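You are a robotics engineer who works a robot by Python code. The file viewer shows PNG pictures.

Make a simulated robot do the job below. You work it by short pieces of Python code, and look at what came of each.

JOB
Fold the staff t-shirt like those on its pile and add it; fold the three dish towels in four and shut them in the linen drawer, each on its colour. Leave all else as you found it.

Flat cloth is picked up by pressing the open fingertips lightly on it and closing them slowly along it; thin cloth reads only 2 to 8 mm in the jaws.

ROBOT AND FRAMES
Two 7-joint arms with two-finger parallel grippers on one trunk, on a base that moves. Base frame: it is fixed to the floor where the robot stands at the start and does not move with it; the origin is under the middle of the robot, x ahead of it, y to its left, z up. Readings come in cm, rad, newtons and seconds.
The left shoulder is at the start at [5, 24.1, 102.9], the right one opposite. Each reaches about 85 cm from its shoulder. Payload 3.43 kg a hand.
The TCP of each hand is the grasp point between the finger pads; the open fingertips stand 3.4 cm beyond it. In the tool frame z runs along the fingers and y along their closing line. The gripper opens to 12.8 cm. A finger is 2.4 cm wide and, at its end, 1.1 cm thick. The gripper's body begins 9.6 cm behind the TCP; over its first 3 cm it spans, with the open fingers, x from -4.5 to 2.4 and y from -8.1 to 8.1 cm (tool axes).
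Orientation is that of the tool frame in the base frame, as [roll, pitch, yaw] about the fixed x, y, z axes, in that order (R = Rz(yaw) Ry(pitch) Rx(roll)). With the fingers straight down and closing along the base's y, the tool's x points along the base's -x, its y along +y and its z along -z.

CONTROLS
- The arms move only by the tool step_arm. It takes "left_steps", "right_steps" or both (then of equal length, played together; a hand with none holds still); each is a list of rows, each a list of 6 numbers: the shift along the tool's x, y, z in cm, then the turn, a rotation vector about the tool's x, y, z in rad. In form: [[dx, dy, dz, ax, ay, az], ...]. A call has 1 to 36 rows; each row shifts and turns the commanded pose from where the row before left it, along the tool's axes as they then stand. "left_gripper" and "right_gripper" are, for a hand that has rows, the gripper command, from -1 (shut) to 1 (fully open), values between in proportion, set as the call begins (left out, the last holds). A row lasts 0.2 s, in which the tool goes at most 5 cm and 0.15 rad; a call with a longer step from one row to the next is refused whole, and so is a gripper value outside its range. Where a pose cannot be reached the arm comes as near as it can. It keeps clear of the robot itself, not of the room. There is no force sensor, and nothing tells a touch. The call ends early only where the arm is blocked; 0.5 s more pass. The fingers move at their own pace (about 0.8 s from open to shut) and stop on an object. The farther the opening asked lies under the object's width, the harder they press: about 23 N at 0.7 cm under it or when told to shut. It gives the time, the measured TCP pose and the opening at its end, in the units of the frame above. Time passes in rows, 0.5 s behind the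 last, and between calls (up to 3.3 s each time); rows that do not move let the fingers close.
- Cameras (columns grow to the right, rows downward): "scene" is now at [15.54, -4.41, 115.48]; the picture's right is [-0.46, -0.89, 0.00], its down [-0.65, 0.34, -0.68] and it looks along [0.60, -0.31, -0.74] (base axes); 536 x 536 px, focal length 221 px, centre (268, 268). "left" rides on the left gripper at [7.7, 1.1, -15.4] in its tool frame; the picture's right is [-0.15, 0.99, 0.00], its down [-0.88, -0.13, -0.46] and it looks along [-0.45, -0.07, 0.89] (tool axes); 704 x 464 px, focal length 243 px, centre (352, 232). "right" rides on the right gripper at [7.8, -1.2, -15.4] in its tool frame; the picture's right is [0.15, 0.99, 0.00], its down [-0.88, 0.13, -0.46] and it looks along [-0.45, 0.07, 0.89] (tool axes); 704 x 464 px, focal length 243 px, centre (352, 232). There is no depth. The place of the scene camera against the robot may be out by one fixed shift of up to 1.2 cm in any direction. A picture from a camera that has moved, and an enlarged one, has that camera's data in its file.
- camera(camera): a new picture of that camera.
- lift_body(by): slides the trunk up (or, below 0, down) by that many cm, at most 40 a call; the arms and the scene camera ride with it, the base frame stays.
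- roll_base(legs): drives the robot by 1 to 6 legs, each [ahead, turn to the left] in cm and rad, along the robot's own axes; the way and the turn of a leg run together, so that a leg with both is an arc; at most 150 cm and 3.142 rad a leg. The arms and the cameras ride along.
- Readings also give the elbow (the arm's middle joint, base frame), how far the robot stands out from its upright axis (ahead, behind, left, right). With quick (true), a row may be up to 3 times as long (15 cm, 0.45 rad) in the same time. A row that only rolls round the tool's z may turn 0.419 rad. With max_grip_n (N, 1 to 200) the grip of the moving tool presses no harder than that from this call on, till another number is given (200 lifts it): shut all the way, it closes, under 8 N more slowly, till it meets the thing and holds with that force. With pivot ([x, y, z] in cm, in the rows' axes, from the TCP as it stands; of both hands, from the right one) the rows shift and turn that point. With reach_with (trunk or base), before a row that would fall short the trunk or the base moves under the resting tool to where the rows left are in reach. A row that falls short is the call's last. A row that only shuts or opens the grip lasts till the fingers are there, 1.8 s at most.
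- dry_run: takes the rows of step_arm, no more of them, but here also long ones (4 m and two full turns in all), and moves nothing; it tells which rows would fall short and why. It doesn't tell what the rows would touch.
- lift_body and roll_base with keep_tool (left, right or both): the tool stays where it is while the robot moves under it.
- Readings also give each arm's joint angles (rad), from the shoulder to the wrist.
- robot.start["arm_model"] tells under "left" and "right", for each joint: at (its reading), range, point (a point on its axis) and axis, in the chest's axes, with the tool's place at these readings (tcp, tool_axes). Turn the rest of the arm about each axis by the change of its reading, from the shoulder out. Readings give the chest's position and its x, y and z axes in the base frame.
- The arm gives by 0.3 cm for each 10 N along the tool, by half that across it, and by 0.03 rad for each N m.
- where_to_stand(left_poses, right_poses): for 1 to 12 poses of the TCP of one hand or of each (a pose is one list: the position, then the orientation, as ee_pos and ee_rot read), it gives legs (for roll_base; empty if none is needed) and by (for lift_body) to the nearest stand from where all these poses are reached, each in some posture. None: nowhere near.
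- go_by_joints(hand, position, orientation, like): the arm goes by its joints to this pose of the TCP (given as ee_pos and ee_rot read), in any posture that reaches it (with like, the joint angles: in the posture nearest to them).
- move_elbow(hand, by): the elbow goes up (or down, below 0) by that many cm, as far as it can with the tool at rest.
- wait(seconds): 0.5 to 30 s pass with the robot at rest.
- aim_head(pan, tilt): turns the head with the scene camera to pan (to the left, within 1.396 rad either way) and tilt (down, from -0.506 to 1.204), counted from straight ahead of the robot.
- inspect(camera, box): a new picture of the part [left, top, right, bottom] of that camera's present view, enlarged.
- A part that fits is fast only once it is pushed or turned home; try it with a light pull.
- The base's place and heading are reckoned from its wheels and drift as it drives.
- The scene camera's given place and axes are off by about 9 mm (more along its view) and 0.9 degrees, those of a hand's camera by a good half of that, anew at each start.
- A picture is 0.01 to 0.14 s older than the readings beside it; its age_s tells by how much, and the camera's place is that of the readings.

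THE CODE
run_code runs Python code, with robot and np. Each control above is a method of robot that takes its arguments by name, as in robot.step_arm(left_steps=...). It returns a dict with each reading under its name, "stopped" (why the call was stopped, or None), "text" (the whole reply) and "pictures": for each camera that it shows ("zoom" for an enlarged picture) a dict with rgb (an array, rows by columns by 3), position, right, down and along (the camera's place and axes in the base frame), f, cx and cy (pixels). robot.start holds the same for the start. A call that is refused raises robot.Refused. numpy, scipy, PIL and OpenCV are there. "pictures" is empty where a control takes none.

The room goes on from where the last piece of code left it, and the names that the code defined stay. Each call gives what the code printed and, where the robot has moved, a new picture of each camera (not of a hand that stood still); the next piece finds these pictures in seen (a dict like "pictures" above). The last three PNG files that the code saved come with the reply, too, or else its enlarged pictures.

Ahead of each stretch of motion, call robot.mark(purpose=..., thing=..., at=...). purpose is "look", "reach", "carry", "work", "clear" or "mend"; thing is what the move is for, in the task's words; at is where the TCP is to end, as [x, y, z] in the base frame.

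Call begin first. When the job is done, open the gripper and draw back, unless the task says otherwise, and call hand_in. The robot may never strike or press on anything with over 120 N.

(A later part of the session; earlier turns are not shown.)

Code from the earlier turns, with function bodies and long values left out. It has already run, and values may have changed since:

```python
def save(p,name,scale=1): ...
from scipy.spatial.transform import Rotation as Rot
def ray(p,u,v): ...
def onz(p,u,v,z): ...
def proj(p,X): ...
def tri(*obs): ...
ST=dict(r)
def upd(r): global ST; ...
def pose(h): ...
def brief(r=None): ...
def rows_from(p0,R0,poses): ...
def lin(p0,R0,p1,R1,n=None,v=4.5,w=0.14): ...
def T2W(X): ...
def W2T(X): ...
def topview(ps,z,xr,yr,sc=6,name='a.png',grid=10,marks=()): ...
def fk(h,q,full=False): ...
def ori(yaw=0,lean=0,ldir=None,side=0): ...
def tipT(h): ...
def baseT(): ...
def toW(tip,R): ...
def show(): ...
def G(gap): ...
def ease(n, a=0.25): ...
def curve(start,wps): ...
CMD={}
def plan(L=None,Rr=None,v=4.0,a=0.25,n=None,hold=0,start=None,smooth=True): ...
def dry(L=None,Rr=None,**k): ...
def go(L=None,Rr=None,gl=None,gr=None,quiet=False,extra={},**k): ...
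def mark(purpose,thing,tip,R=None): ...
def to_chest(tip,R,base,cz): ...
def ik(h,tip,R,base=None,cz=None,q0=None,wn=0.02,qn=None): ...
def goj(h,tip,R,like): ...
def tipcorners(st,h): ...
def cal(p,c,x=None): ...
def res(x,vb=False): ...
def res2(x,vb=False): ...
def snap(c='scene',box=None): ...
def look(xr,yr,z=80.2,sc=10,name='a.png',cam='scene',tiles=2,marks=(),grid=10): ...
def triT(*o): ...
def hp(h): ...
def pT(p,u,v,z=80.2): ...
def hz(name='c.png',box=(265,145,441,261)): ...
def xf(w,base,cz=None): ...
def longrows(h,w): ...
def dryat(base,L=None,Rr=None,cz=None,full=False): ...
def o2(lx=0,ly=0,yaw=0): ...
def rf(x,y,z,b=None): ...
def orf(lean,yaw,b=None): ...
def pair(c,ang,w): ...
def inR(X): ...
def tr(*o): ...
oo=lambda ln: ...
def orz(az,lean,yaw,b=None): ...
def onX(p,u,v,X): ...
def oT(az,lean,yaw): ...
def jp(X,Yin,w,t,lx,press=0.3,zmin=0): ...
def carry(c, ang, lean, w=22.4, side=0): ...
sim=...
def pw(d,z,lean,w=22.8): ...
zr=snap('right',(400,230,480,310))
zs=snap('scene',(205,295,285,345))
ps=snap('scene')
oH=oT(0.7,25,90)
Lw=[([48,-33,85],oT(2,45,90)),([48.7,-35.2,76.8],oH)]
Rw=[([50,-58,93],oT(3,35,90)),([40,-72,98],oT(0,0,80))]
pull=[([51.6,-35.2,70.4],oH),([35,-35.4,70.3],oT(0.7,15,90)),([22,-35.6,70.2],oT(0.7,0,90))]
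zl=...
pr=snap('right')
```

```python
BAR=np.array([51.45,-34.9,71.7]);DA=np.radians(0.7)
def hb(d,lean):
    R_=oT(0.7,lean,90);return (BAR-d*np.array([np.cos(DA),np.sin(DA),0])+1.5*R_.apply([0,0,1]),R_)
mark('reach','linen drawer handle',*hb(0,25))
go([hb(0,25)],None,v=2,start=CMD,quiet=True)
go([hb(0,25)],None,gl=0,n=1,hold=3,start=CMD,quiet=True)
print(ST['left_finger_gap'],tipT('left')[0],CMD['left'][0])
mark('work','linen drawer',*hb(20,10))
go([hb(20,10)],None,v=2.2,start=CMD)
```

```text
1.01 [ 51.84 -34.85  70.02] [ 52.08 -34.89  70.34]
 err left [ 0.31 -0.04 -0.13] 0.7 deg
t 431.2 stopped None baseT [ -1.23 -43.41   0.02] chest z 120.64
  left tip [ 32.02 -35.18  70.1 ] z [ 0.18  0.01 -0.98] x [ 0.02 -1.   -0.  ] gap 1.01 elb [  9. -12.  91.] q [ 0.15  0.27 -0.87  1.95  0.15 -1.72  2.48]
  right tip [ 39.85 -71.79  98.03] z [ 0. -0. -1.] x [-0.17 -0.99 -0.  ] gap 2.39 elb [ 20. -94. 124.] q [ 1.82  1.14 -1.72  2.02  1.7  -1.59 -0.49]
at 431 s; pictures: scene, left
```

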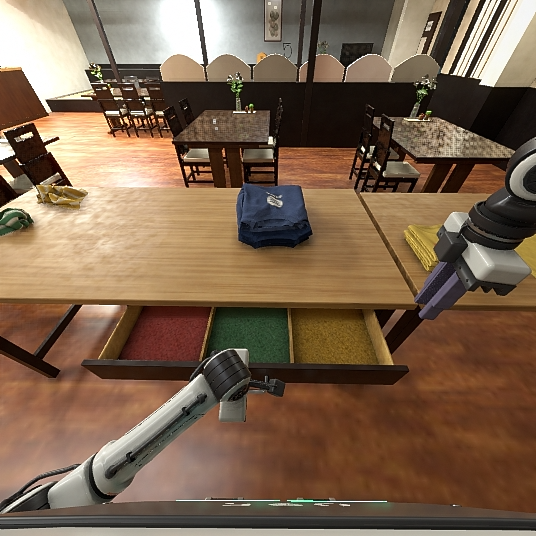

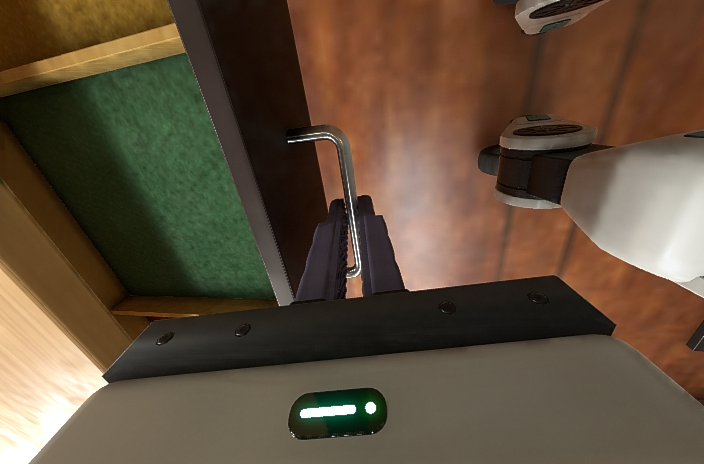

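```python
pl=snap('left');ps=snap('scene');pr=snap('right')
zs=snap('scene',(70,290,250,400));save(zs,'a.png',1.5)
zs2=snap('scene',(240,290,420,400));save(zs2,'b.png',1.5)
save(pr,'c.png',1.3)
for z_ in (66,67,68,69,70): print(z_,[pT(pl,u,v,z_).round(1) for u,v in [(0,100),(187,55),(0,122),(128,294),(275,300)]],[pT(ps,u,v,z_).round(1) for u,v in [(216,308),(207,352),(287,308),(289,362)]])
```

```text
66 [array([ 69.5, -47.4,  66. ]), array([ 45.5, -47.7,  66. ]), array([ 71.7, -45.5,  66. ]), array([ 70.9, -20.4,  66. ]), array([ 45.4, -20.3,  66. ])] [array([ 61.1, -21.6,  66. ]), array([ 44.5, -22.1,  66. ]), array([ 62. , -47.8,  66. ]), array([ 42.2, -47.9,  66. ])]
67 [array([ 67.6, -47.1,  67. ]), array([ 44.7, -47.5,  67. ]), array([ 69.7, -45.3,  67. ]), array([ 69. , -21.4,  67. ]), array([ 44.6, -21.3,  67. ])] [array([ 60.4, -21.9,  67. ]), array([ 44. , -22.4,  67. ]), array([ 61.3, -47.7,  67. ]), array([ 41.8, -47.8,  67. ])]
68 [array([ 65.7, -46.9,  68. ]), array([ 43.9, -47.2,  68. ]), array([ 67.8, -45.2,  68. ]), array([ 67.1, -22.4,  68. ]), array([ 43.9, -22.3,  68. ])] [array([ 59.8, -22.2,  68. ]), array([ 43.6, -22.7,  68. ]), array([ 60.6, -47.6,  68. ]), array([ 41.4, -47.7,  68. ])]
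69 [array([ 63.9, -46.7,  69. ]), array([ 43.1, -47. ,  69. ]), array([ 65.8, -45. ,  69. ]), array([ 65.2, -23.3,  69. ]), array([ 43.1, -23.2,  69. ])] [array([ 59.1, -22.5,  69. ]), array([ 43.1, -23. ,  69. ]), array([ 59.9, -47.6,  69. ]), array([ 41. , -47.7,  69. ])]
70 [array([ 62. , -46.4,  70. ]), array([ 42.3, -46.7,  70. ]), array([ 63.8, -44.9,  70. ]), array([ 63.2, -24.3,  70. ]), array([ 42.3, -24.2,  70. ])] [array([ 58.4, -22.8,  70. ]), array([ 42.7, -23.3,  70. ]), array([ 59.2, -47.5,  70. ]), array([ 40.6, -47.6,  70. ])]
at 431 s; pictures: a.png, b.png, c.png
```

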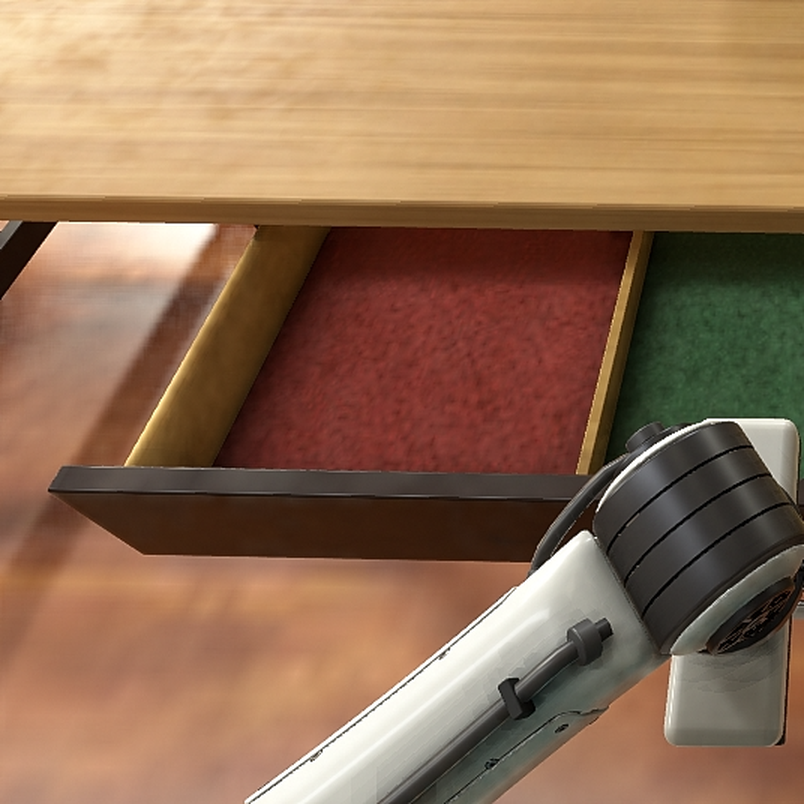

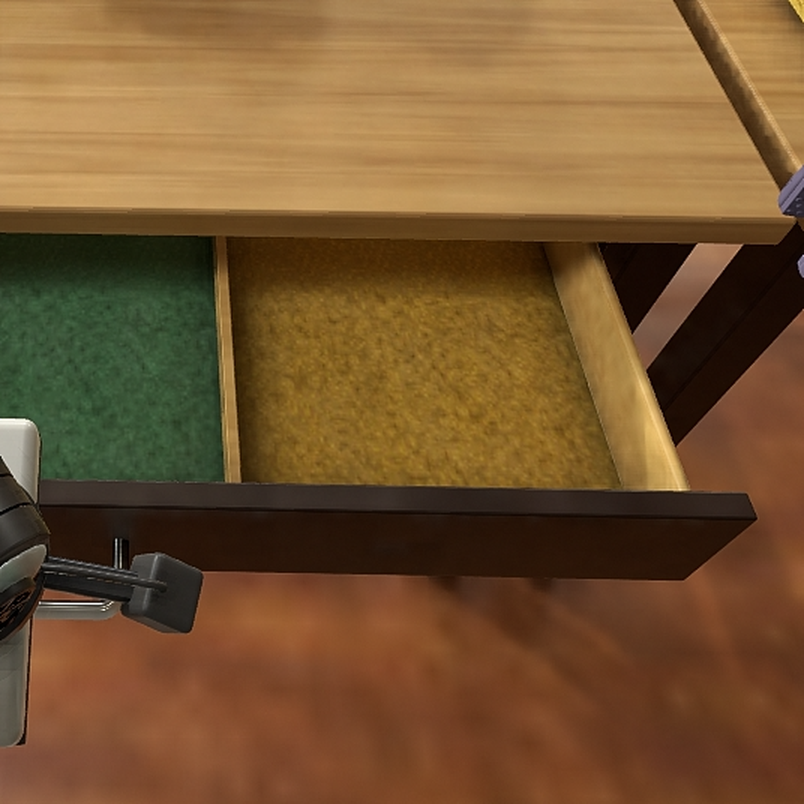

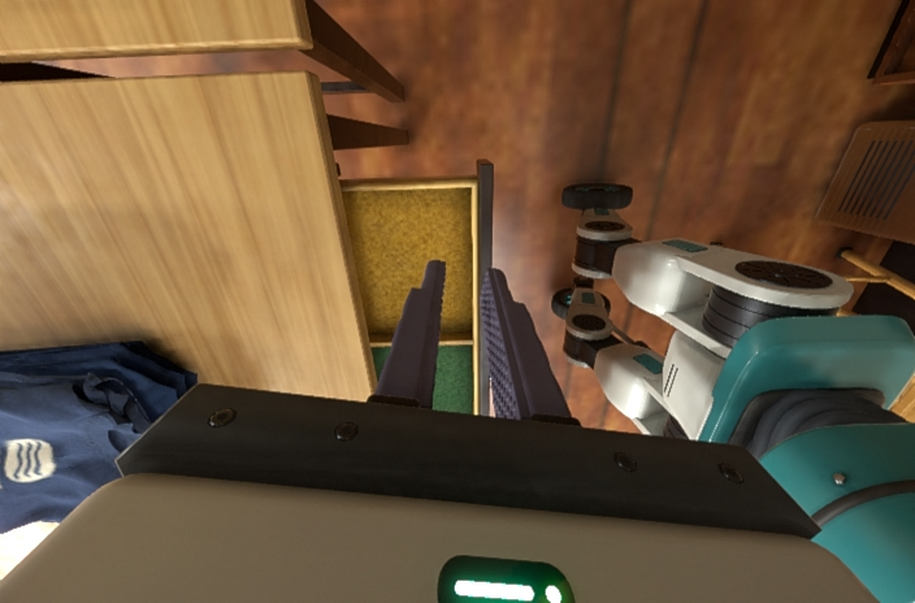

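```python
mark('work','linen drawer',*hb(29,0))
for d_ in (24.5,26,27.5,29):
    ln=max(0,10-(d_-20)*1.2)
    if not dry([hb(d_,ln)],None,v=2,start=CMD): break
    r=go([hb(d_,ln)],None,v=2,a=0,start=CMD,quiet=True)
    e=tipT('left')[0]-CMD['left'][0];print(d_,e,ST['left_finger_gap'],r['stopped'])
    if e[0]>0.7 or r['stopped']: break
show()
```

```text
3 rows: every row is in reach
24.5 [ 0.36  0.13 -0.1 ] 1.01 None
1 rows: every row is in reach
26 [ 0.28 -0.01 -0.05] 1.01 None
1 rows: every row is in reach
27.5 [ 0.28  0.01 -0.13] 1.01 None
1 rows: every row is in reach
29 [ 0.37  0.   -0.11] 1.01 None
t 434.0 stopped None baseT [ -1.23 -43.42   0.02] chest z 120.65
  left tip [ 22.82 -35.25  70.09] z [ 0.01 -0.   -1.  ] x [ 0.02 -1.    0.  ] gap 1.01 elb [  5. -12.  91.] q [ 0.02  0.29 -0.89  2.08  0.2  -1.85  2.53]
  right tip [ 39.84 -71.82  98.04] z [ 0.  0. -1.] x [-0.17 -0.99 -0.  ] gap 2.39 elb [ 20. -94. 124.] q [ 1.82  1.14 -1.72  2.02  1.7  -1.59 -0.49]
at 434 s; pictures: scene, left
```

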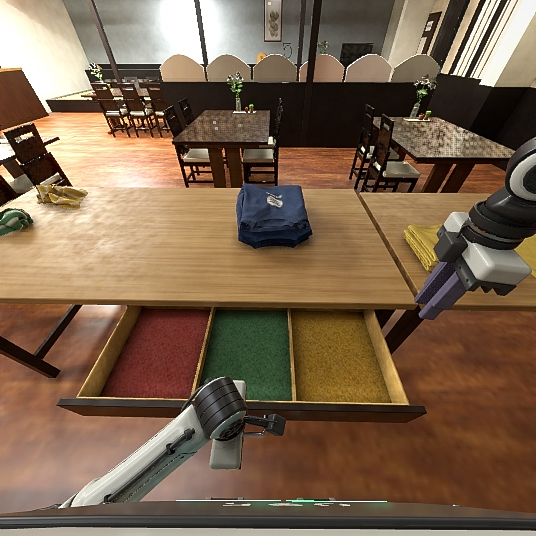

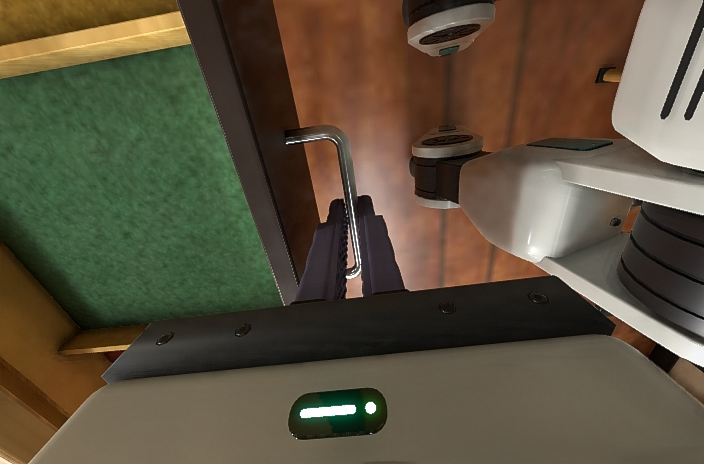

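```python
DOUT=29
for d_ in (30.3,31.6,32.9):
    ln=-(d_-29)*1.5
    if not dry([hb(d_,ln)],None,v=2,start=CMD): break
    r=go([hb(d_,ln)],None,v=2,a=0,start=CMD,quiet=True);DOUT=d_
    e=tipT('left')[0]-CMD['left'][0];print(d_,e,ST['left_finger_gap'],r['stopped'])
    if e[0]>0.6 or r['stopped']: break
show()
```

```text
1 rows: every row is in reach
 err left [0.52 0.14 0.06] 1.0 deg
30.3 [0.52 0.14 0.06] 1.01 None
1 rows: every row is in reach
31.6 [ 0.25  0.1  -0.03] 1.01 None
1 rows: every row is in reach
32.9 [ 0.33 -0.02 -0.08] 1.01 None
t 435.8 stopped None baseT [ -1.23 -43.41   0.02] chest z 120.63
  left tip [ 18.73 -35.32  70.12] z [-0.09  0.   -1.  ] x [ 0.02 -1.   -0.  ] gap 1.01 elb [  4. -12.  91.] q [-0.02  0.29 -0.89  2.1   0.25 -1.91  2.55]
  right tip [ 39.83 -71.8   98.04] z [ 0.  0. -1.] x [-0.17 -0.99 -0.  ] gap 2.39 elb [ 20. -94. 124.] q [ 1.82  1.14 -1.72  2.02  1.7  -1.59 -0.49]
at 436 s; pictures: scene, left
```

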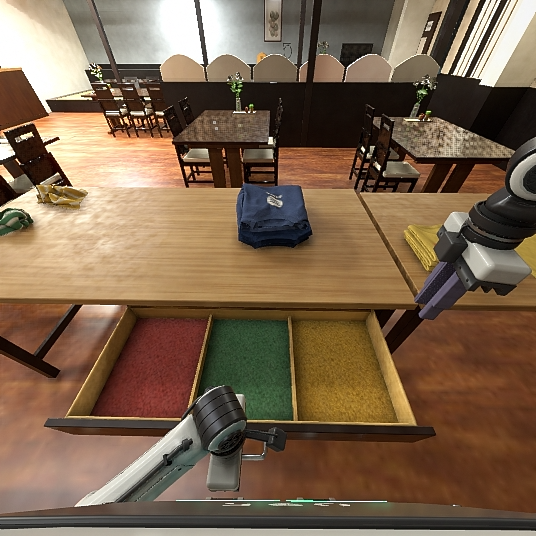

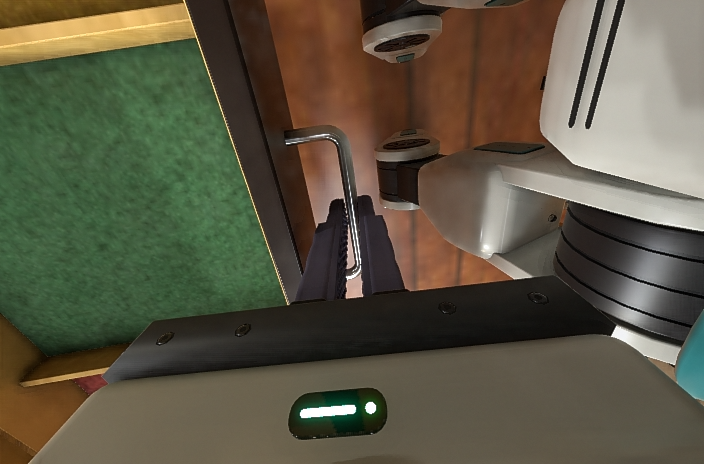

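```python
mark('clear','linen drawer handle',[42,-16,100],o2(10,0,0))
go([hb(32.7,-5)],None,gl=2.9,n=1,hold=1,start=CMD,quiet=True)
Lw=[([19,-35,79],oT(0,-5,88)),([30,-26,92],oT(0,0,50)),([42,-18,100],o2(10,0,0))]
Rw=[([40,-71.5,98.3],oT(0,1,72)),([41,-69.5,99],oT(0,5,40)),([42,-67,100],o2(10,0,0))]
if dry(Lw,Rw,v=4,start=CMD): go(Lw,Rw,v=4,start=CMD)
DS=snap('scene');DZ=[snap('scene',(40,290,250,445)),snap('scene',(240,290,450,445))];DL=snap('left');DR=snap('right')
save(DZ[0],'a.png',1.5);save(DZ[1],'b.png',1.5)
upd(robot.aim_head(pan=1.39,tilt=0.7))
```

```text
16 rows: every row is in reach
 err left [ 0.02 -0.19 -0.17] 0.2 deg
 err right [ 0.02  0.01 -0.08] 0.1 deg
t 440.9 stopped None baseT [ -1.23 -43.41   0.02] chest z 120.65
  left tip [ 42.02 -18.19  99.83] z [ 0.17 -0.   -0.98] x [-0.98 -0.   -0.17] gap 2.89 elb [ 21.   6. 117.] q [ 1.36  0.96 -1.12  2.07  1.44 -1.78  1.02]
  right tip [ 42.02 -66.99  99.92] z [ 0.17  0.   -0.98] x [-0.98  0.   -0.17] gap 2.39 elb [ 22. -93. 125.] q [ 1.84  1.04 -1.68  2.12  1.6  -1.52  1.1 ]
at 443 s; pictures: scene, right, left, a.png, b.png
```

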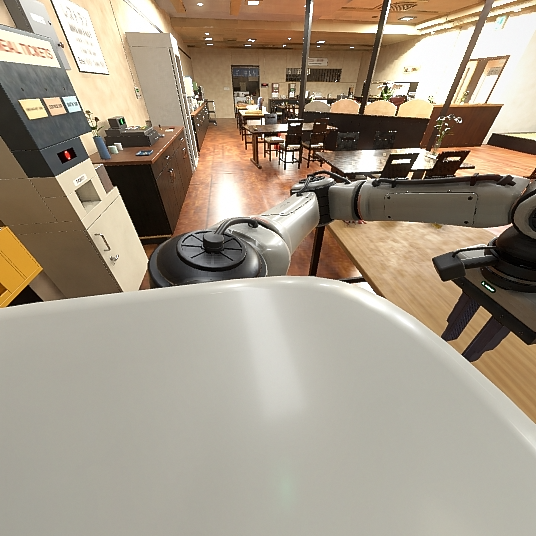

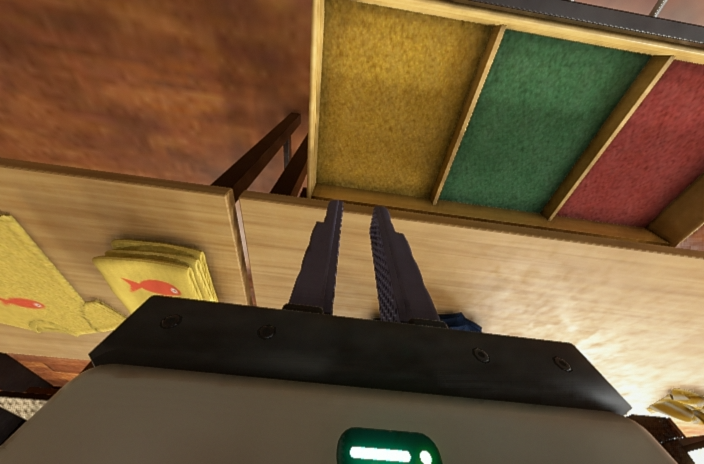

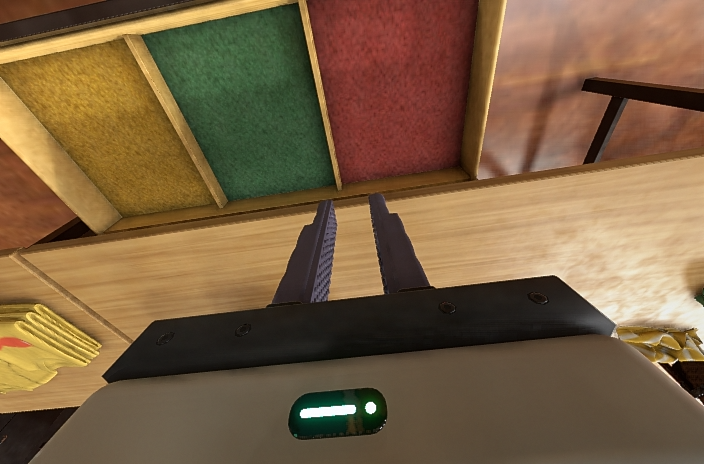

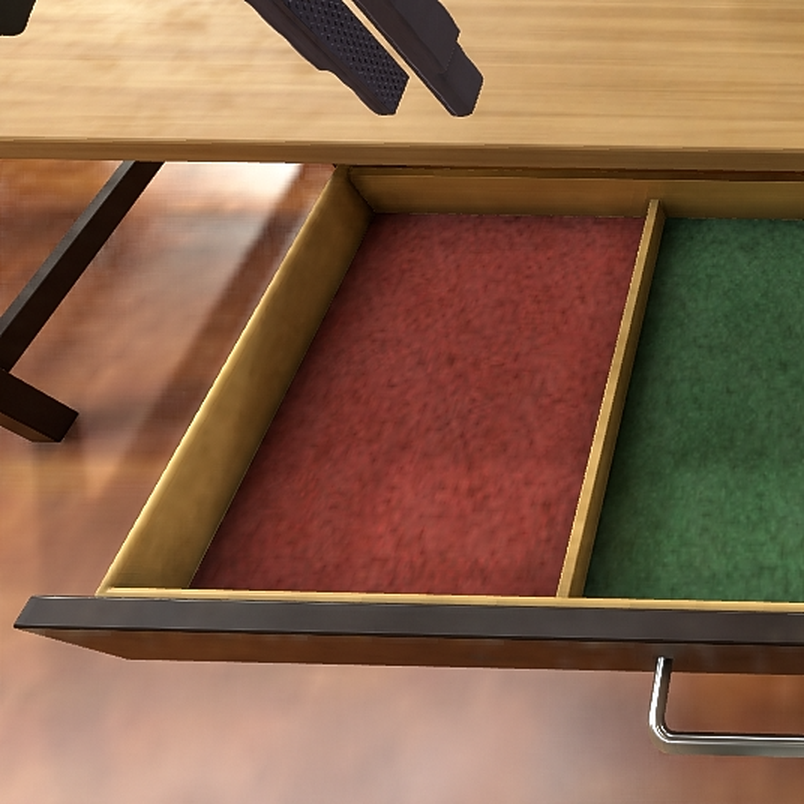

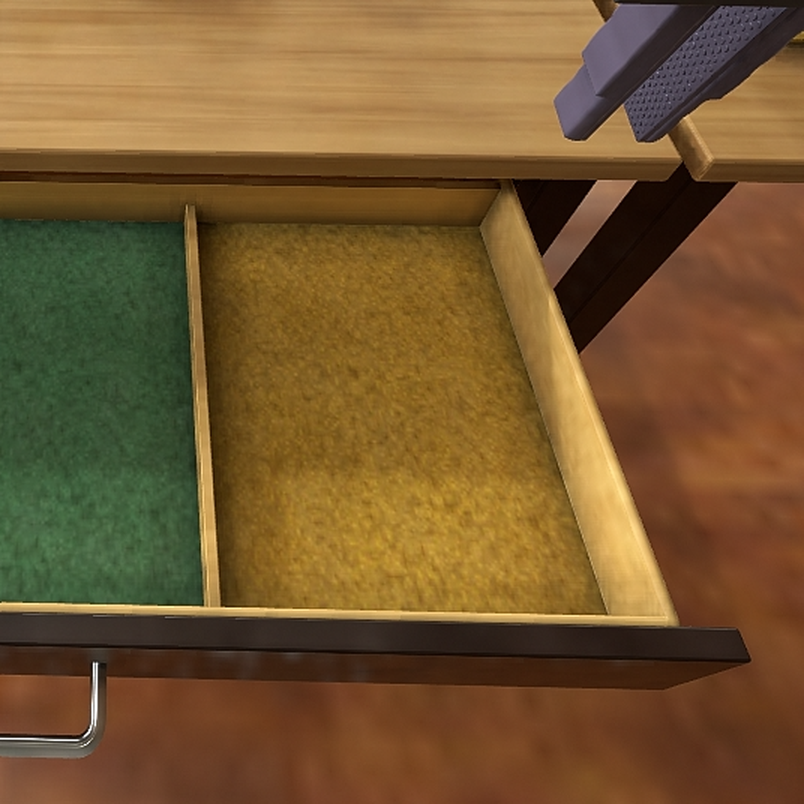

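```python
ps=snap('scene')
A_,B_=DZ
print('red back-left floor',triT((A_,374/1.5,212/1.5),(DL,461,168),(DR,648,228)))
print('div1 back top',triT((A_,654/1.5,201/1.5),(DL,339,190),(DR,548,218)))
print('div2 back top',triT((B_,190/1.5,206/1.5),(DL,222,207),(DR,436,204)))
print('yellow back-right floor',triT((B_,481/1.5,227/1.5),(DL,122,216),(DR,317,184)))
print('div2 front top',triT((DL,130,36),(DR,501,27)))
print('green front floor',triT((DL,140,35),(DR,506,28)), pT(DL,298,4,68),pT(DR,650,54,68))
print('panel L',pT(A_,15/1.5,627/1.5,76.7),'panel R',pT(B_,750/1.5,660/1.5,76.7),'inner wall top',pT(A_,110/1.5,589/1.5,75),pT(B_,668/1.5,617/1.5,75))
print('floor things',[pT(ps,u,v,0).round(0) for u,v in [(147,262),(135,291),(172,236),(195,170)]],[pT(ps,u,v,80).round(0) for u,v in [(43,268),(8,228)]])
print('table leg',pT(A_,60/1.5,440/1.5,0))
```

```text
red back-left floor (array([54.65,  3.92, 68.39]), [0.1, 0.43, 0.35])
div1 back top (array([ 55.05, -22.05,  70.41]), [0.33, 0.28, 0.45])
div2 back top (array([ 55.2 , -48.13,  70.93]), [0.13, 0.09, 0.17])
yellow back-right floor (array([ 55.68, -74.01,  68.28]), [0.13, 0.25, 0.2])
div2 front top (array([ 25.77, -48.79,  69.78]), [0.03, 0.03])
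green front floor (array([ 25.73, -47.71,  69.06]), [0.07, 0.07]) [ 25.57 -23.25  68.  ] [ 25.14 -23.57  68.  ]
panel L [22.32  5.94 76.7 ] panel R [ 23.75 -77.33  76.7 ] inner wall top [24.56  3.14 75.  ] [ 25.9  -74.62  75.  ]
floor things [array([-88., 156.,   0.]), array([-87., 115.,   0.]), array([-72., 204.,   0.]), array([-74., 473.,   0.])] [array([-71.,  45.,  80.]), array([-109.,   83.,   80.])]
table leg [55.6  81.38  0.  ]
at 443 s; pictures: none, as the robot has not moved
```

```python
legs=[[-11,np.radians(44)],[12,np.radians(45)],[52,0],[36,np.radians(-90)],[13,0]]
sim(baseT(),legs)
mark('reach','red dish towel',[72,63,100],o2(10,0,0))
upd(robot.aim_head(pan=0.15,tilt=0.85))
r=upd(robot.roll_base(legs=[[float(a_),float(d_)] for a_,d_ in legs]));show()
ps=snap('scene');print('edge',[pT(ps,u,v,80).round(1) for u,v in [(100,400),(400,400)]])
```

```text
-11.1 -47.7 45.4
   -6.7 -36.8 90.4
   -7.0 15.2 90.4
   15.8 38.2 0.4
   28.8 38.3 0.4
t 456.7 stopped None baseT [28.33 39.85  0.05] chest z 120.74
  left tip [70.95 65.57 99.96] z [ 0.17 -0.   -0.99] x [-0.99 -0.02 -0.17] gap 2.89 elb [ 50.  89. 118.] q [ 1.36  0.96 -1.12  2.06  1.45 -1.78  1.02]
  right tip [ 71.55  16.82 100.04] z [ 0.17  0.   -0.98] x [-0.98 -0.02 -0.17] gap 2.39 elb [ 52.  -9. 125.] q [ 1.84  1.04 -1.68  2.12  1.6  -1.53  1.1 ]
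edge [array([46.4, 79.3, 80. ]), array([59.2, 16.7, 80. ])]
at 457 s; pictures: scene, right, left
```

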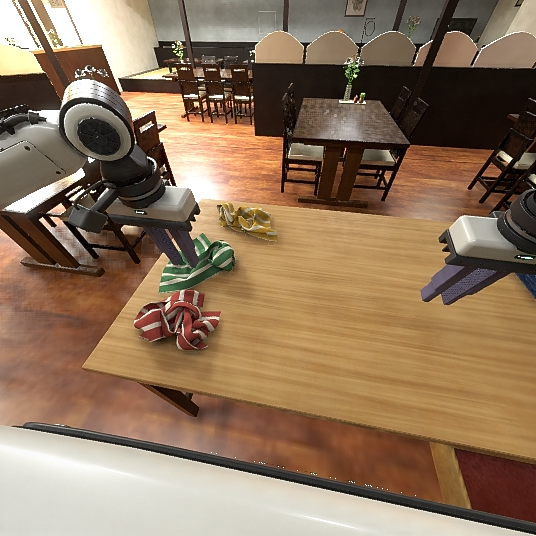

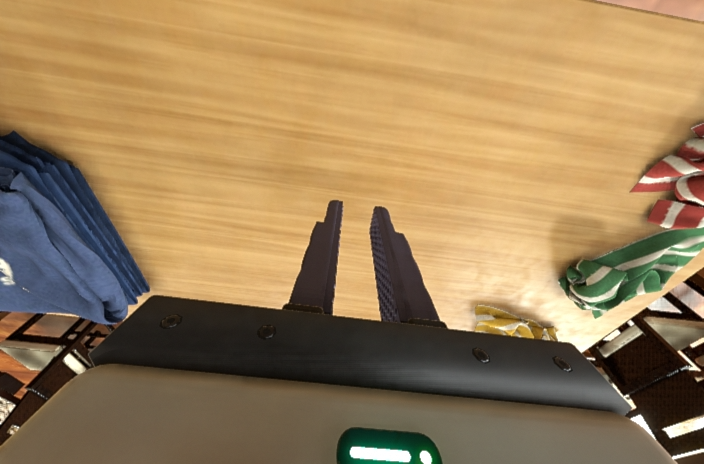

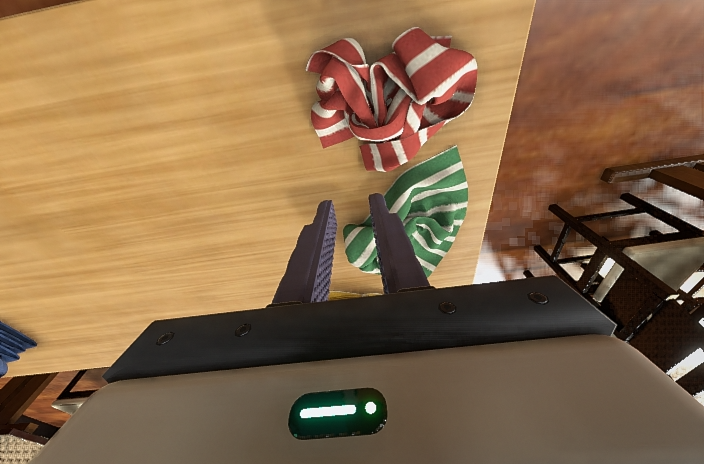

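```python
print('edge',[pT(ps,u,v,80).round(1) for u,v in [(83,367),(250,401),(430,437),(202,200)]],'drawer',pT(ps,455,449,75),pT(ps,474,507,68.3))
zl=snap('left',(280,15,510,185));save(zl,'a.png',1.4)
zs=snap('scene',(125,270,230,375));save(zs,'b.png',1.6)
```

```text
edge [array([51.5, 88. , 80. ]), array([52.6, 48. , 80. ]), array([53.7, 12.3, 80. ]), array([125.5,  89.7,  80. ])] drawer [53.65  5.   75.  ] [45.71  0.24 68.3 ]
at 457 s; pictures: a.png, b.png
```

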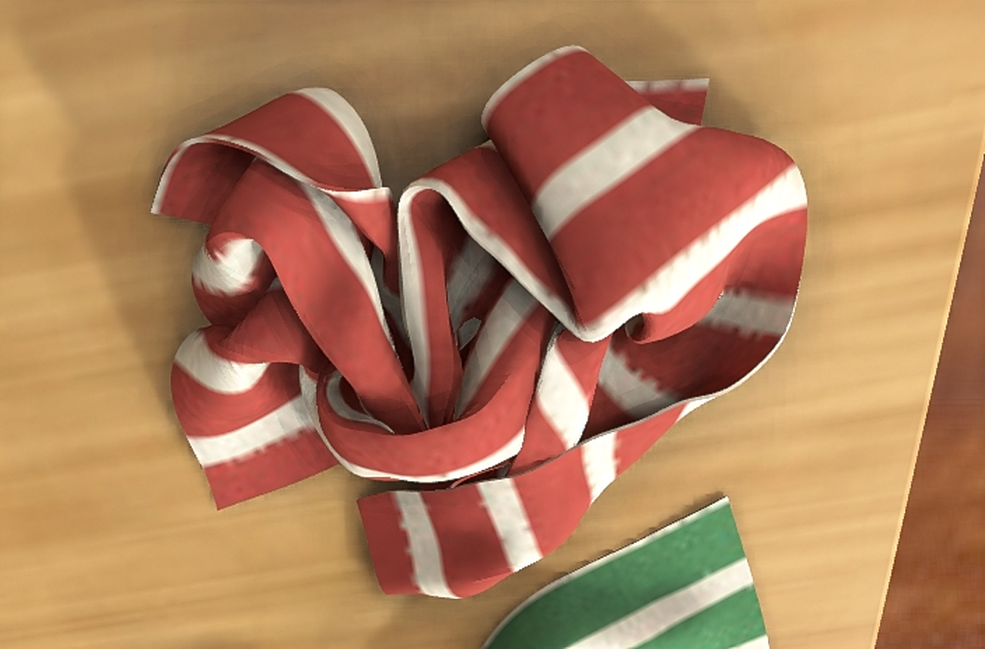

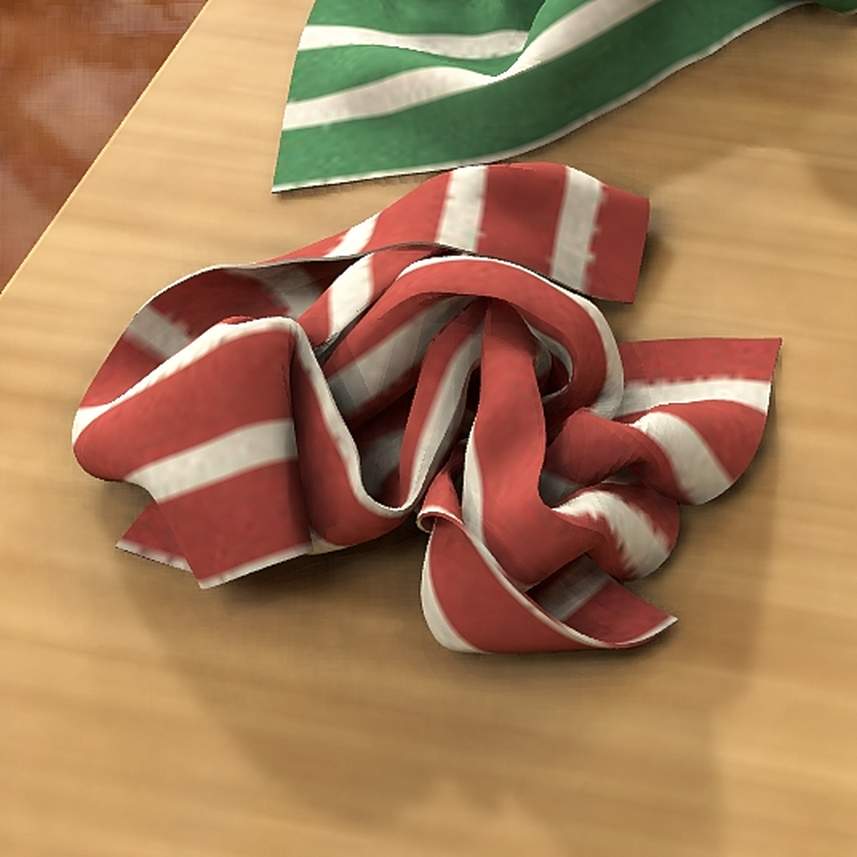

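```python
def T2(l,s,sl=1.4,ss=1.6): return triT((zl,l[0]/sl,l[1]/sl),(zs,s[0]/ss,s[1]/ss))
for nm,l,s_ in [('A',(152,212),(678,620)),('A white edge',(188,143),(605,645)),('A short edge',(210,223),(615,585)),('B',(218,509),(781,338)),('B stripe',(195,452),(769,395)),('B long',(335,465),(640,341)),('B bump',(178,360),(715,497)),('C',(360,500),(632,302)),('D',(709,79),(116,546)),('C s1',(410,493),(568,283)),('C s2',(495,482),(458,247))]:
    print(nm,T2(l,s_))
```

```text
A (array([62.08, 61.23, 80.06]), [0.01, 0.01])
A white edge (array([60.51, 62.82, 80.93]), [0.13, 0.13])
A short edge (array([62.51, 63.19, 80.85]), [0.07, 0.07])
B (array([72.01, 61.51, 80.09]), [0.02, 0.02])
B stripe (array([69.73, 61.08, 80.33]), [0.04, 0.04])
B long (array([71.03, 66.29, 79.85]), [0.05, 0.05])
B bump (array([66.21, 61.32, 80.47]), [0.3, 0.3])
C (array([72.43, 67.14, 79.91]), [0.02, 0.02])
D (array([60.8 , 79.38, 80.03]), [0.02, 0.02])
C s1 (array([72.06, 69.04, 81.08]), [0.02, 0.02])
C s2 (array([71.25, 71.88, 83.62]), [0.01, 0.01])
at 457 s; pictures: none, as the robot has not moved
```

```python
B0=tuple(baseT()*[1,1,180/np.pi]);print(B0)
for hd in (B0[2],10,15):
  bb=(B0[0],B0[1],hd)
  for yw,ly in ((15,10),(15,20),(-75,35)):
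    R_=oT(90+15,ly,yw-105)
    print(round(hd),yw,ly,R_.apply([0,0,1]).round(2),R_.apply([0,1,0]).round(2),dryat(bb,None,[([66,45,92],o2(0,10,yw)),([61.7,61,85],R_),([61.7,62,80.2],R_)]))
print(dryat(B0,[([71,62.5,86],oT(105,6,-90)),([70.6,63,80.1],oT(105,6,-90)),([78,66,95],o2(0,0,60)),([85,54,125],o2(45,0,90))]))
```

```text
(np.float64(28.32696534182838), np.float64(39.85172937932372), np.float64(2.635605857601788))
3 15 10 [-0.04  0.17 -0.98] [-0.25  0.95  0.17] right : row 3 (row 3: the arm would meet the robot's body; short by 0.9 cm and 0.0 rad; the last pose is in reach with the trunk moved by -5.0 cm; wit
3 15 20 [-0.09  0.33 -0.94] [-0.24  0.91  0.34] every row is in reach
3 -75 35 [-0.15  0.55 -0.82] [0.97 0.26 0.  ] every row is in reach
10 15 10 [-0.04  0.17 -0.98] [-0.25  0.95  0.17] every row is in reach
10 15 20 [-0.09  0.33 -0.94] [-0.24  0.91  0.34] every row is in reach
10 -75 35 [-0.15  0.55 -0.82] [0.97 0.26 0.  ] every row is in reach
15 15 10 [-0.04  0.17 -0.98] [-0.25  0.95  0.17] every row is in reach
15 15 20 [-0.09  0.33 -0.94] [-0.24  0.91  0.34] every row is in reach
15 -75 35 [-0.15  0.55 -0.82] [0.97 0.26 0.  ] every row is in reach
every row is in reach
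at 457 s; pictures: scene
```

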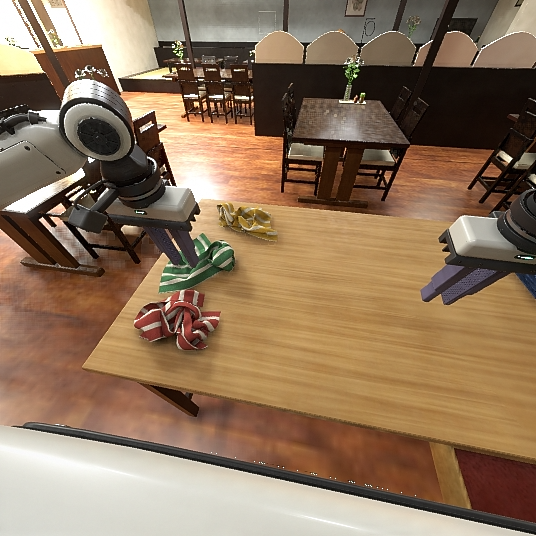

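```python
oB=ori(12);oA=oT(105,20,-90)
mark('reach','red dish towel',[70.1,63.2,79.9],oB)
go([([70.3,63.6,88],ori(10,3,0)),([70.1,63.2,83],oB)],[([69,25,96],o2(6,3,5)),([66,34,92],o2(0,8,10))],gl=3.3,gr=3.4,v=4,quiet=True)
go([([70.1,63.2,79.85],oB)],None,v=1.6,start=CMD,quiet=True);print(tipT('left')[0])
go([([70.1,63.2,79.85],oB)],None,gl=0,n=1,hold=4,start=CMD,quiet=True);print(ST['left_finger_gap'])
mark('reach','red dish towel',[61.5,60,85],oA)
Lw=[([71,63,86],ori(15)),([78,63,92],ori(45,8,0))];Rw=[([64,42,90],oT(103,12,-90)),([61.8,58,85.5],oA)]
if dry(Lw,Rw,v=3.5,start=CMD):
    go(Lw,Rw,v=3.5,start=CMD)
    zr=snap('right',(270,110,470,242));save(zr,'a.png',1.3)
    zs=snap('scene',(140,260,260,380));save(zs,'b.png',1.5)
```

```text
[70.08 63.36 80.09]
0.24
9 rows: every row is in reach
 err left [-0.07  0.12 -0.05] 0.2 deg
 err right [-0.01 -0.08  0.02] 0.3 deg
t 464.4 stopped None baseT [27.96 39.59  0.04] chest z 120.64
  left tip [77.93 63.12 91.95] z [ 0.14 -0.   -0.99] x [-0.7  -0.71 -0.1 ] gap 0.24 elb [ 54.  84. 113.] q [ 1.23  0.75 -1.18  1.75  1.24 -1.67  1.66]
  right tip [61.79 57.92 85.52] z [-0.08  0.33 -0.94] x [-0.97 -0.26 -0.  ] gap 3.41 elb [ 64.  20. 115.] q [ 1.41 -0.01 -1.71  1.57  1.47 -1.1   1.37]
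at 464 s; pictures: scene, right, left, a.png, b.png
```

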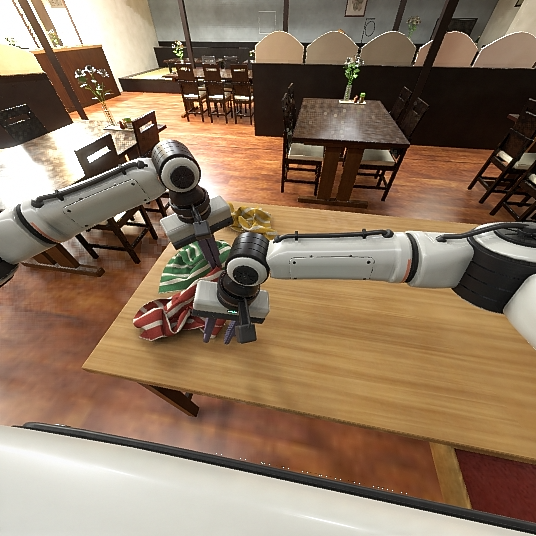

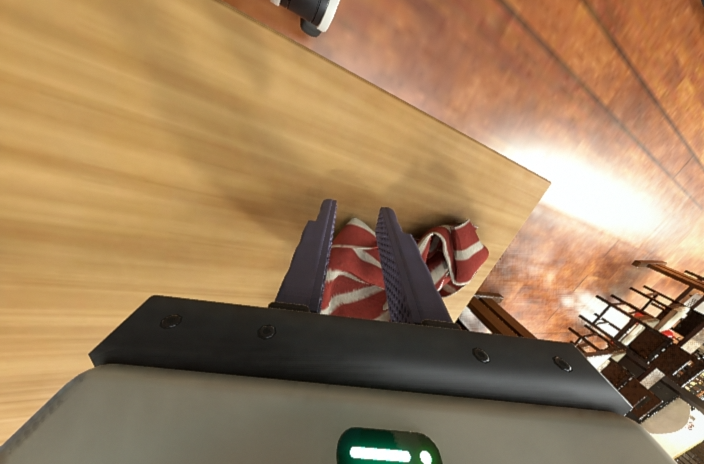

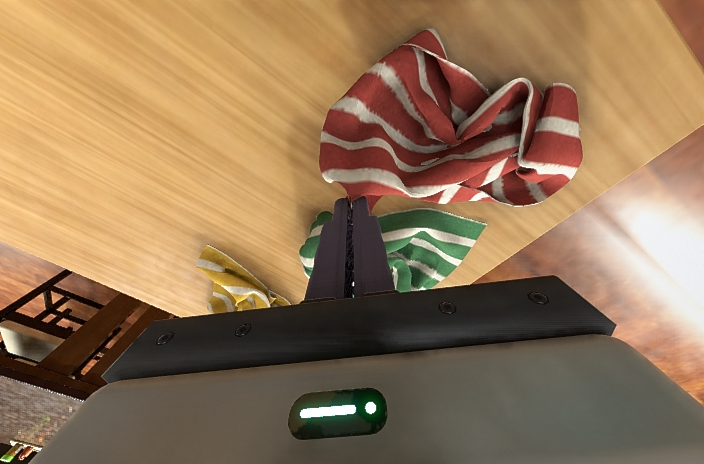

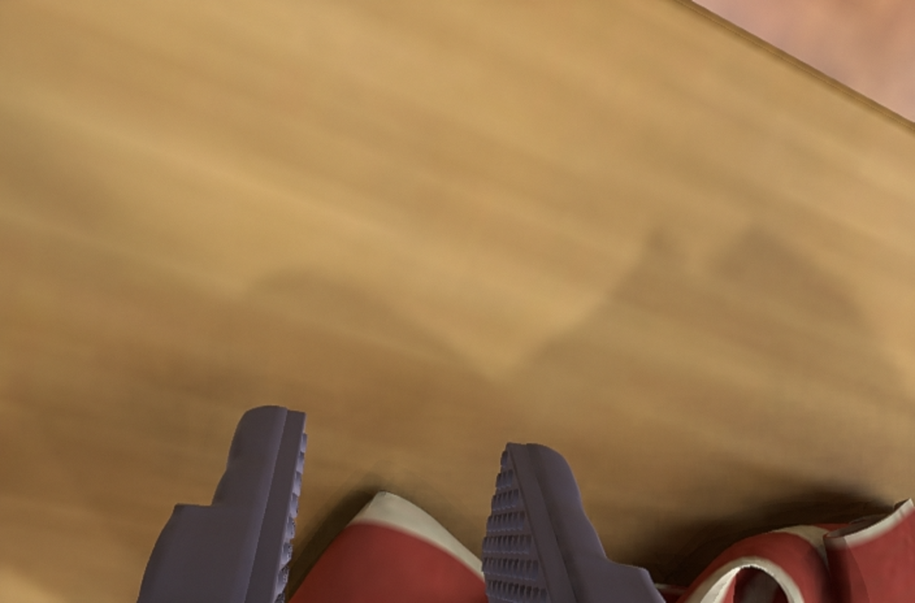

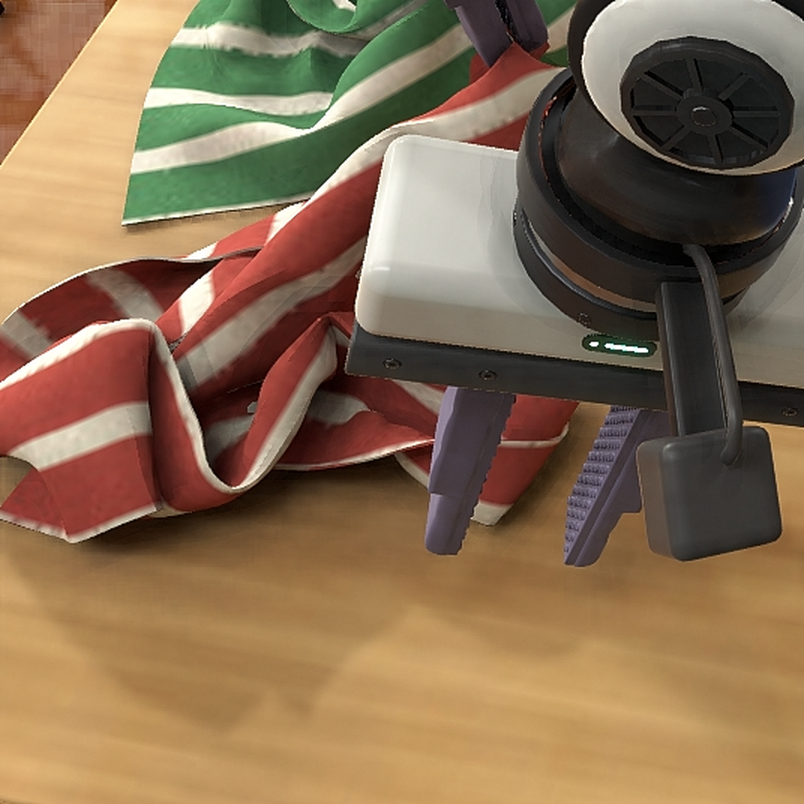

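```python
zl=snap('left',(350,10,510,116));save(zl,'a.png',1.3)
pl=snap('left');pr=snap('right')
print('A',triT((zr,381/1.3,492/1.3),(zs,493/1.5,525/1.5),(pl,432,29)))
print('long',pT(zr,480/1.3,562/1.3,80.3),pT(zs,395/1.5,455/1.5,80.3),'short',pT(zr,290/1.3,600/1.3,80.3),pT(zs,567/1.5,437/1.5,80.3))
print(triT((zs,567/1.5,437/1.5),(pl,384,61)))
```

```text
A (array([64.24, 60.72, 80.11]), [0.07, 0.16, 0.11])
long [65.33 64.08 80.3 ] [66.08 65.28 80.3 ] short [67.45 59.6  80.3 ] [68.17 58.94 80.3 ]
(array([68.54, 58.97, 79.7 ]), [0.18, 0.18])
at 464 s; pictures: a.png
```

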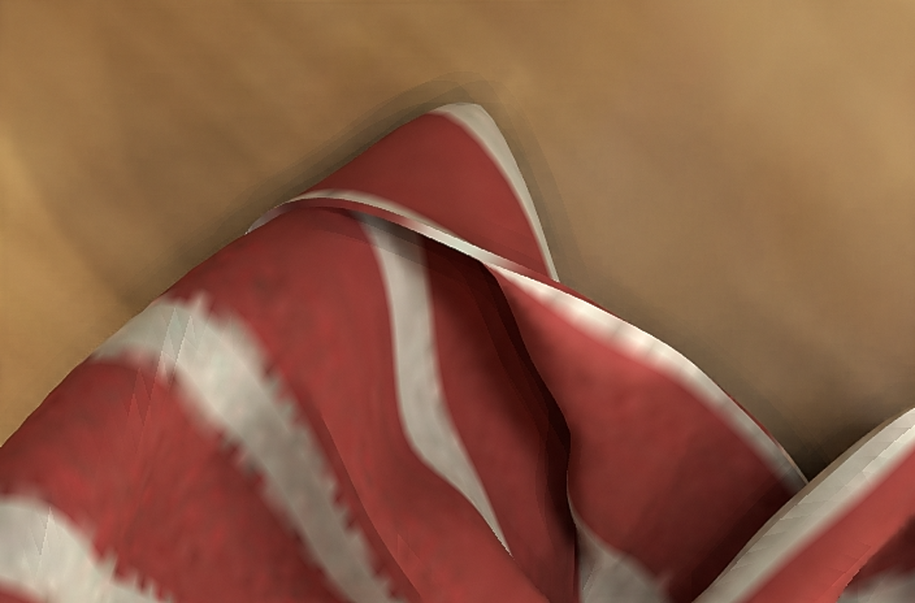

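```python
B0=tuple(baseT()*[1,1,180/np.pi])
A=np.array([64.25,60.7,0]);u_=np.array([0.35,0.937,0]);w_=np.array([0.937,-0.35,0])
for lx,ly in ((0,3),(-8,3),(-15,3),(-8,6)):
    oA=Rot.from_euler('z',-20.5,degrees=True)*o2(lx,ly,0)
    c_=A+1.1*w_+2.0*u_
    print(lx,ly,dryat(B0,None,[(c_+[0,0,84],oA),(c_+[0,0,80],oA)]))
```

```text
0 3 right : row 1, 2 (row 1: the arm would meet the other arm; short by 3.5 cm and 0.367 rad; no clear posture reaches the last pose from here; it does wi
-8 3 right : row 1, 2 (row 1: the arm would meet the other arm; short by 4.2 cm and 0.401 rad; no clear posture reaches the last pose from here; it does wi
-15 3 right : row 1, 2 (row 1: the arm would meet the other arm; short by 4.4 cm and 0.436 rad; no clear posture reaches the last pose from here; it does wi
-8 6 right : row 1, 2 (row 1: the arm would meet the other arm; short by 3.7 cm and 0.367 rad; no clear posture reaches the last pose from here; it does wi
at 464 s; pictures: scene
```

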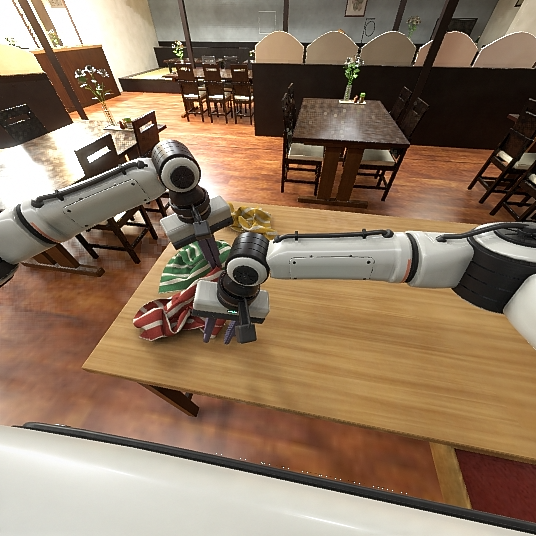

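```python
for Lp in (([86,65,92],ori(75,12,0)),([88,66,90],ori(80,5,0))):
  for lx,ly in ((0,3),(-8,3),(-15,3)):
    oA=Rot.from_euler('z',-20.5,degrees=True)*o2(lx,ly,0)
    c_=A+1.1*w_+2.0*u_
    print(Lp[0],lx,ly,dryat(B0,[Lp]*3,[tipT('right'),(c_+[0,0,84],oA),(c_+[0,0,80],oA)]))
```

```text
[86, 65, 92] 0 3 right : row 2, 3 (row 2: the arm would meet the robot's body; short by 1.6 cm and 0.175 rad; no clear posture reaches the last pose from here; it does
[86, 65, 92] -8 3 right : row 2, 3 (row 2: the arm would meet the robot's body; short by 1.5 cm and 0.14 rad; no clear posture reaches the last pose from here; it does 
[86, 65, 92] -15 3 right : row 2, 3 (row 2: the arm would meet the robot's body; short by 1.4 cm and 0.14 rad; no clear posture reaches the last pose from here; it does 
[88, 66, 90] 0 3 right : row 2, 3 (row 2: the arm would meet the robot's body; short by 1.7 cm and 0.175 rad; no clear posture reaches the last pose from here; it does
[88, 66, 90] -8 3 right : row 2, 3 (row 2: the arm would meet the robot's body; short by 1.4 cm and 0.14 rad; no clear posture reaches the last pose from here; it does 
[88, 66, 90] -15 3 right : row 2, 3 (row 2: the arm would meet the robot's body; short by 1.4 cm and 0.14 rad; no clear posture reaches the last pose from here; it does
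at 464 s; pictures: scene
```

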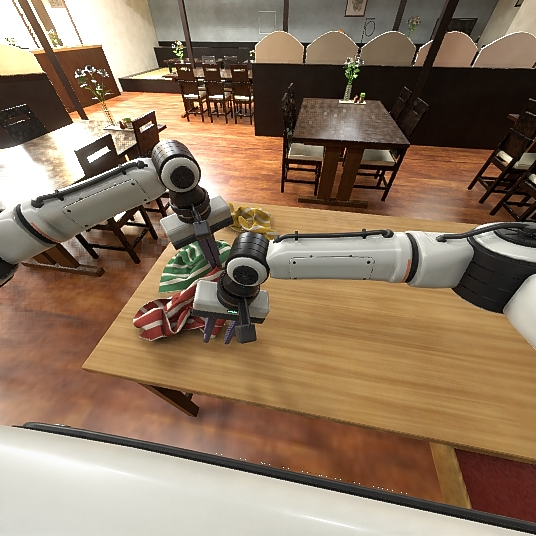

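```python
bi=np.array([0.912,0.41,0]);pp=np.array([-0.41,0.912,0])
oA=oT(114,27,-180)
print(oA.apply([0,1,0]).round(2),oA.apply([0,0,1]).round(2))
c_=A+2.5*bi+1.0*pp
Rw=[(c_-2*pp+[0,0,84.5],oA),(c_+[0,0,80.35],oA)]
if dry(None,Rw,v=2.5,start=CMD):
    mark('reach','red dish towel',*Rw[-1])
    go(None,Rw,gr=2.9,v=2.5,start=CMD,quiet=True);print(tipT('right')[0],c_)
    go(None,Rw[-1:],gr=0,n=1,hold=4,start=CMD,quiet=True);print(ST['right_finger_gap'])
    go(None,[(c_+[-1,-4,86],oT(105,25,-160))],v=2.5,start=CMD)
    zr=snap('right',(270,130,470,262));save(zr,'a.png',1.2)
```

```text
[0.91 0.41 0.  ] [-0.18  0.41 -0.89]
22 rows: every row is in reach
[66.37 62.71 80.75] [66.12 62.64  0.  ]
 err right [-0.13  0.19  0.58] 0.7 deg
0.48
 err right [ 0.1   0.13 -0.03] 0.5 deg
t 477.1 stopped None baseT [27.96 39.59  0.04] chest z 120.78
  left tip [77.95 63.12 92.04] z [ 0.14 -0.   -0.99] x [-0.7  -0.71 -0.1 ] gap 0.24 elb [ 54.  85. 114.] q [ 1.23  0.76 -1.18  1.75  1.24 -1.67  1.65]
  right tip [65.22 58.77 85.97] z [-0.11  0.41 -0.91] x [-0.54  0.74  0.4 ] gap 0.2 elb [ 64.  18. 114.] q [ 1.37  0.03 -1.67  1.48  1.54 -1.04  2.43]
at 477 s; pictures: scene, right, a.png
```

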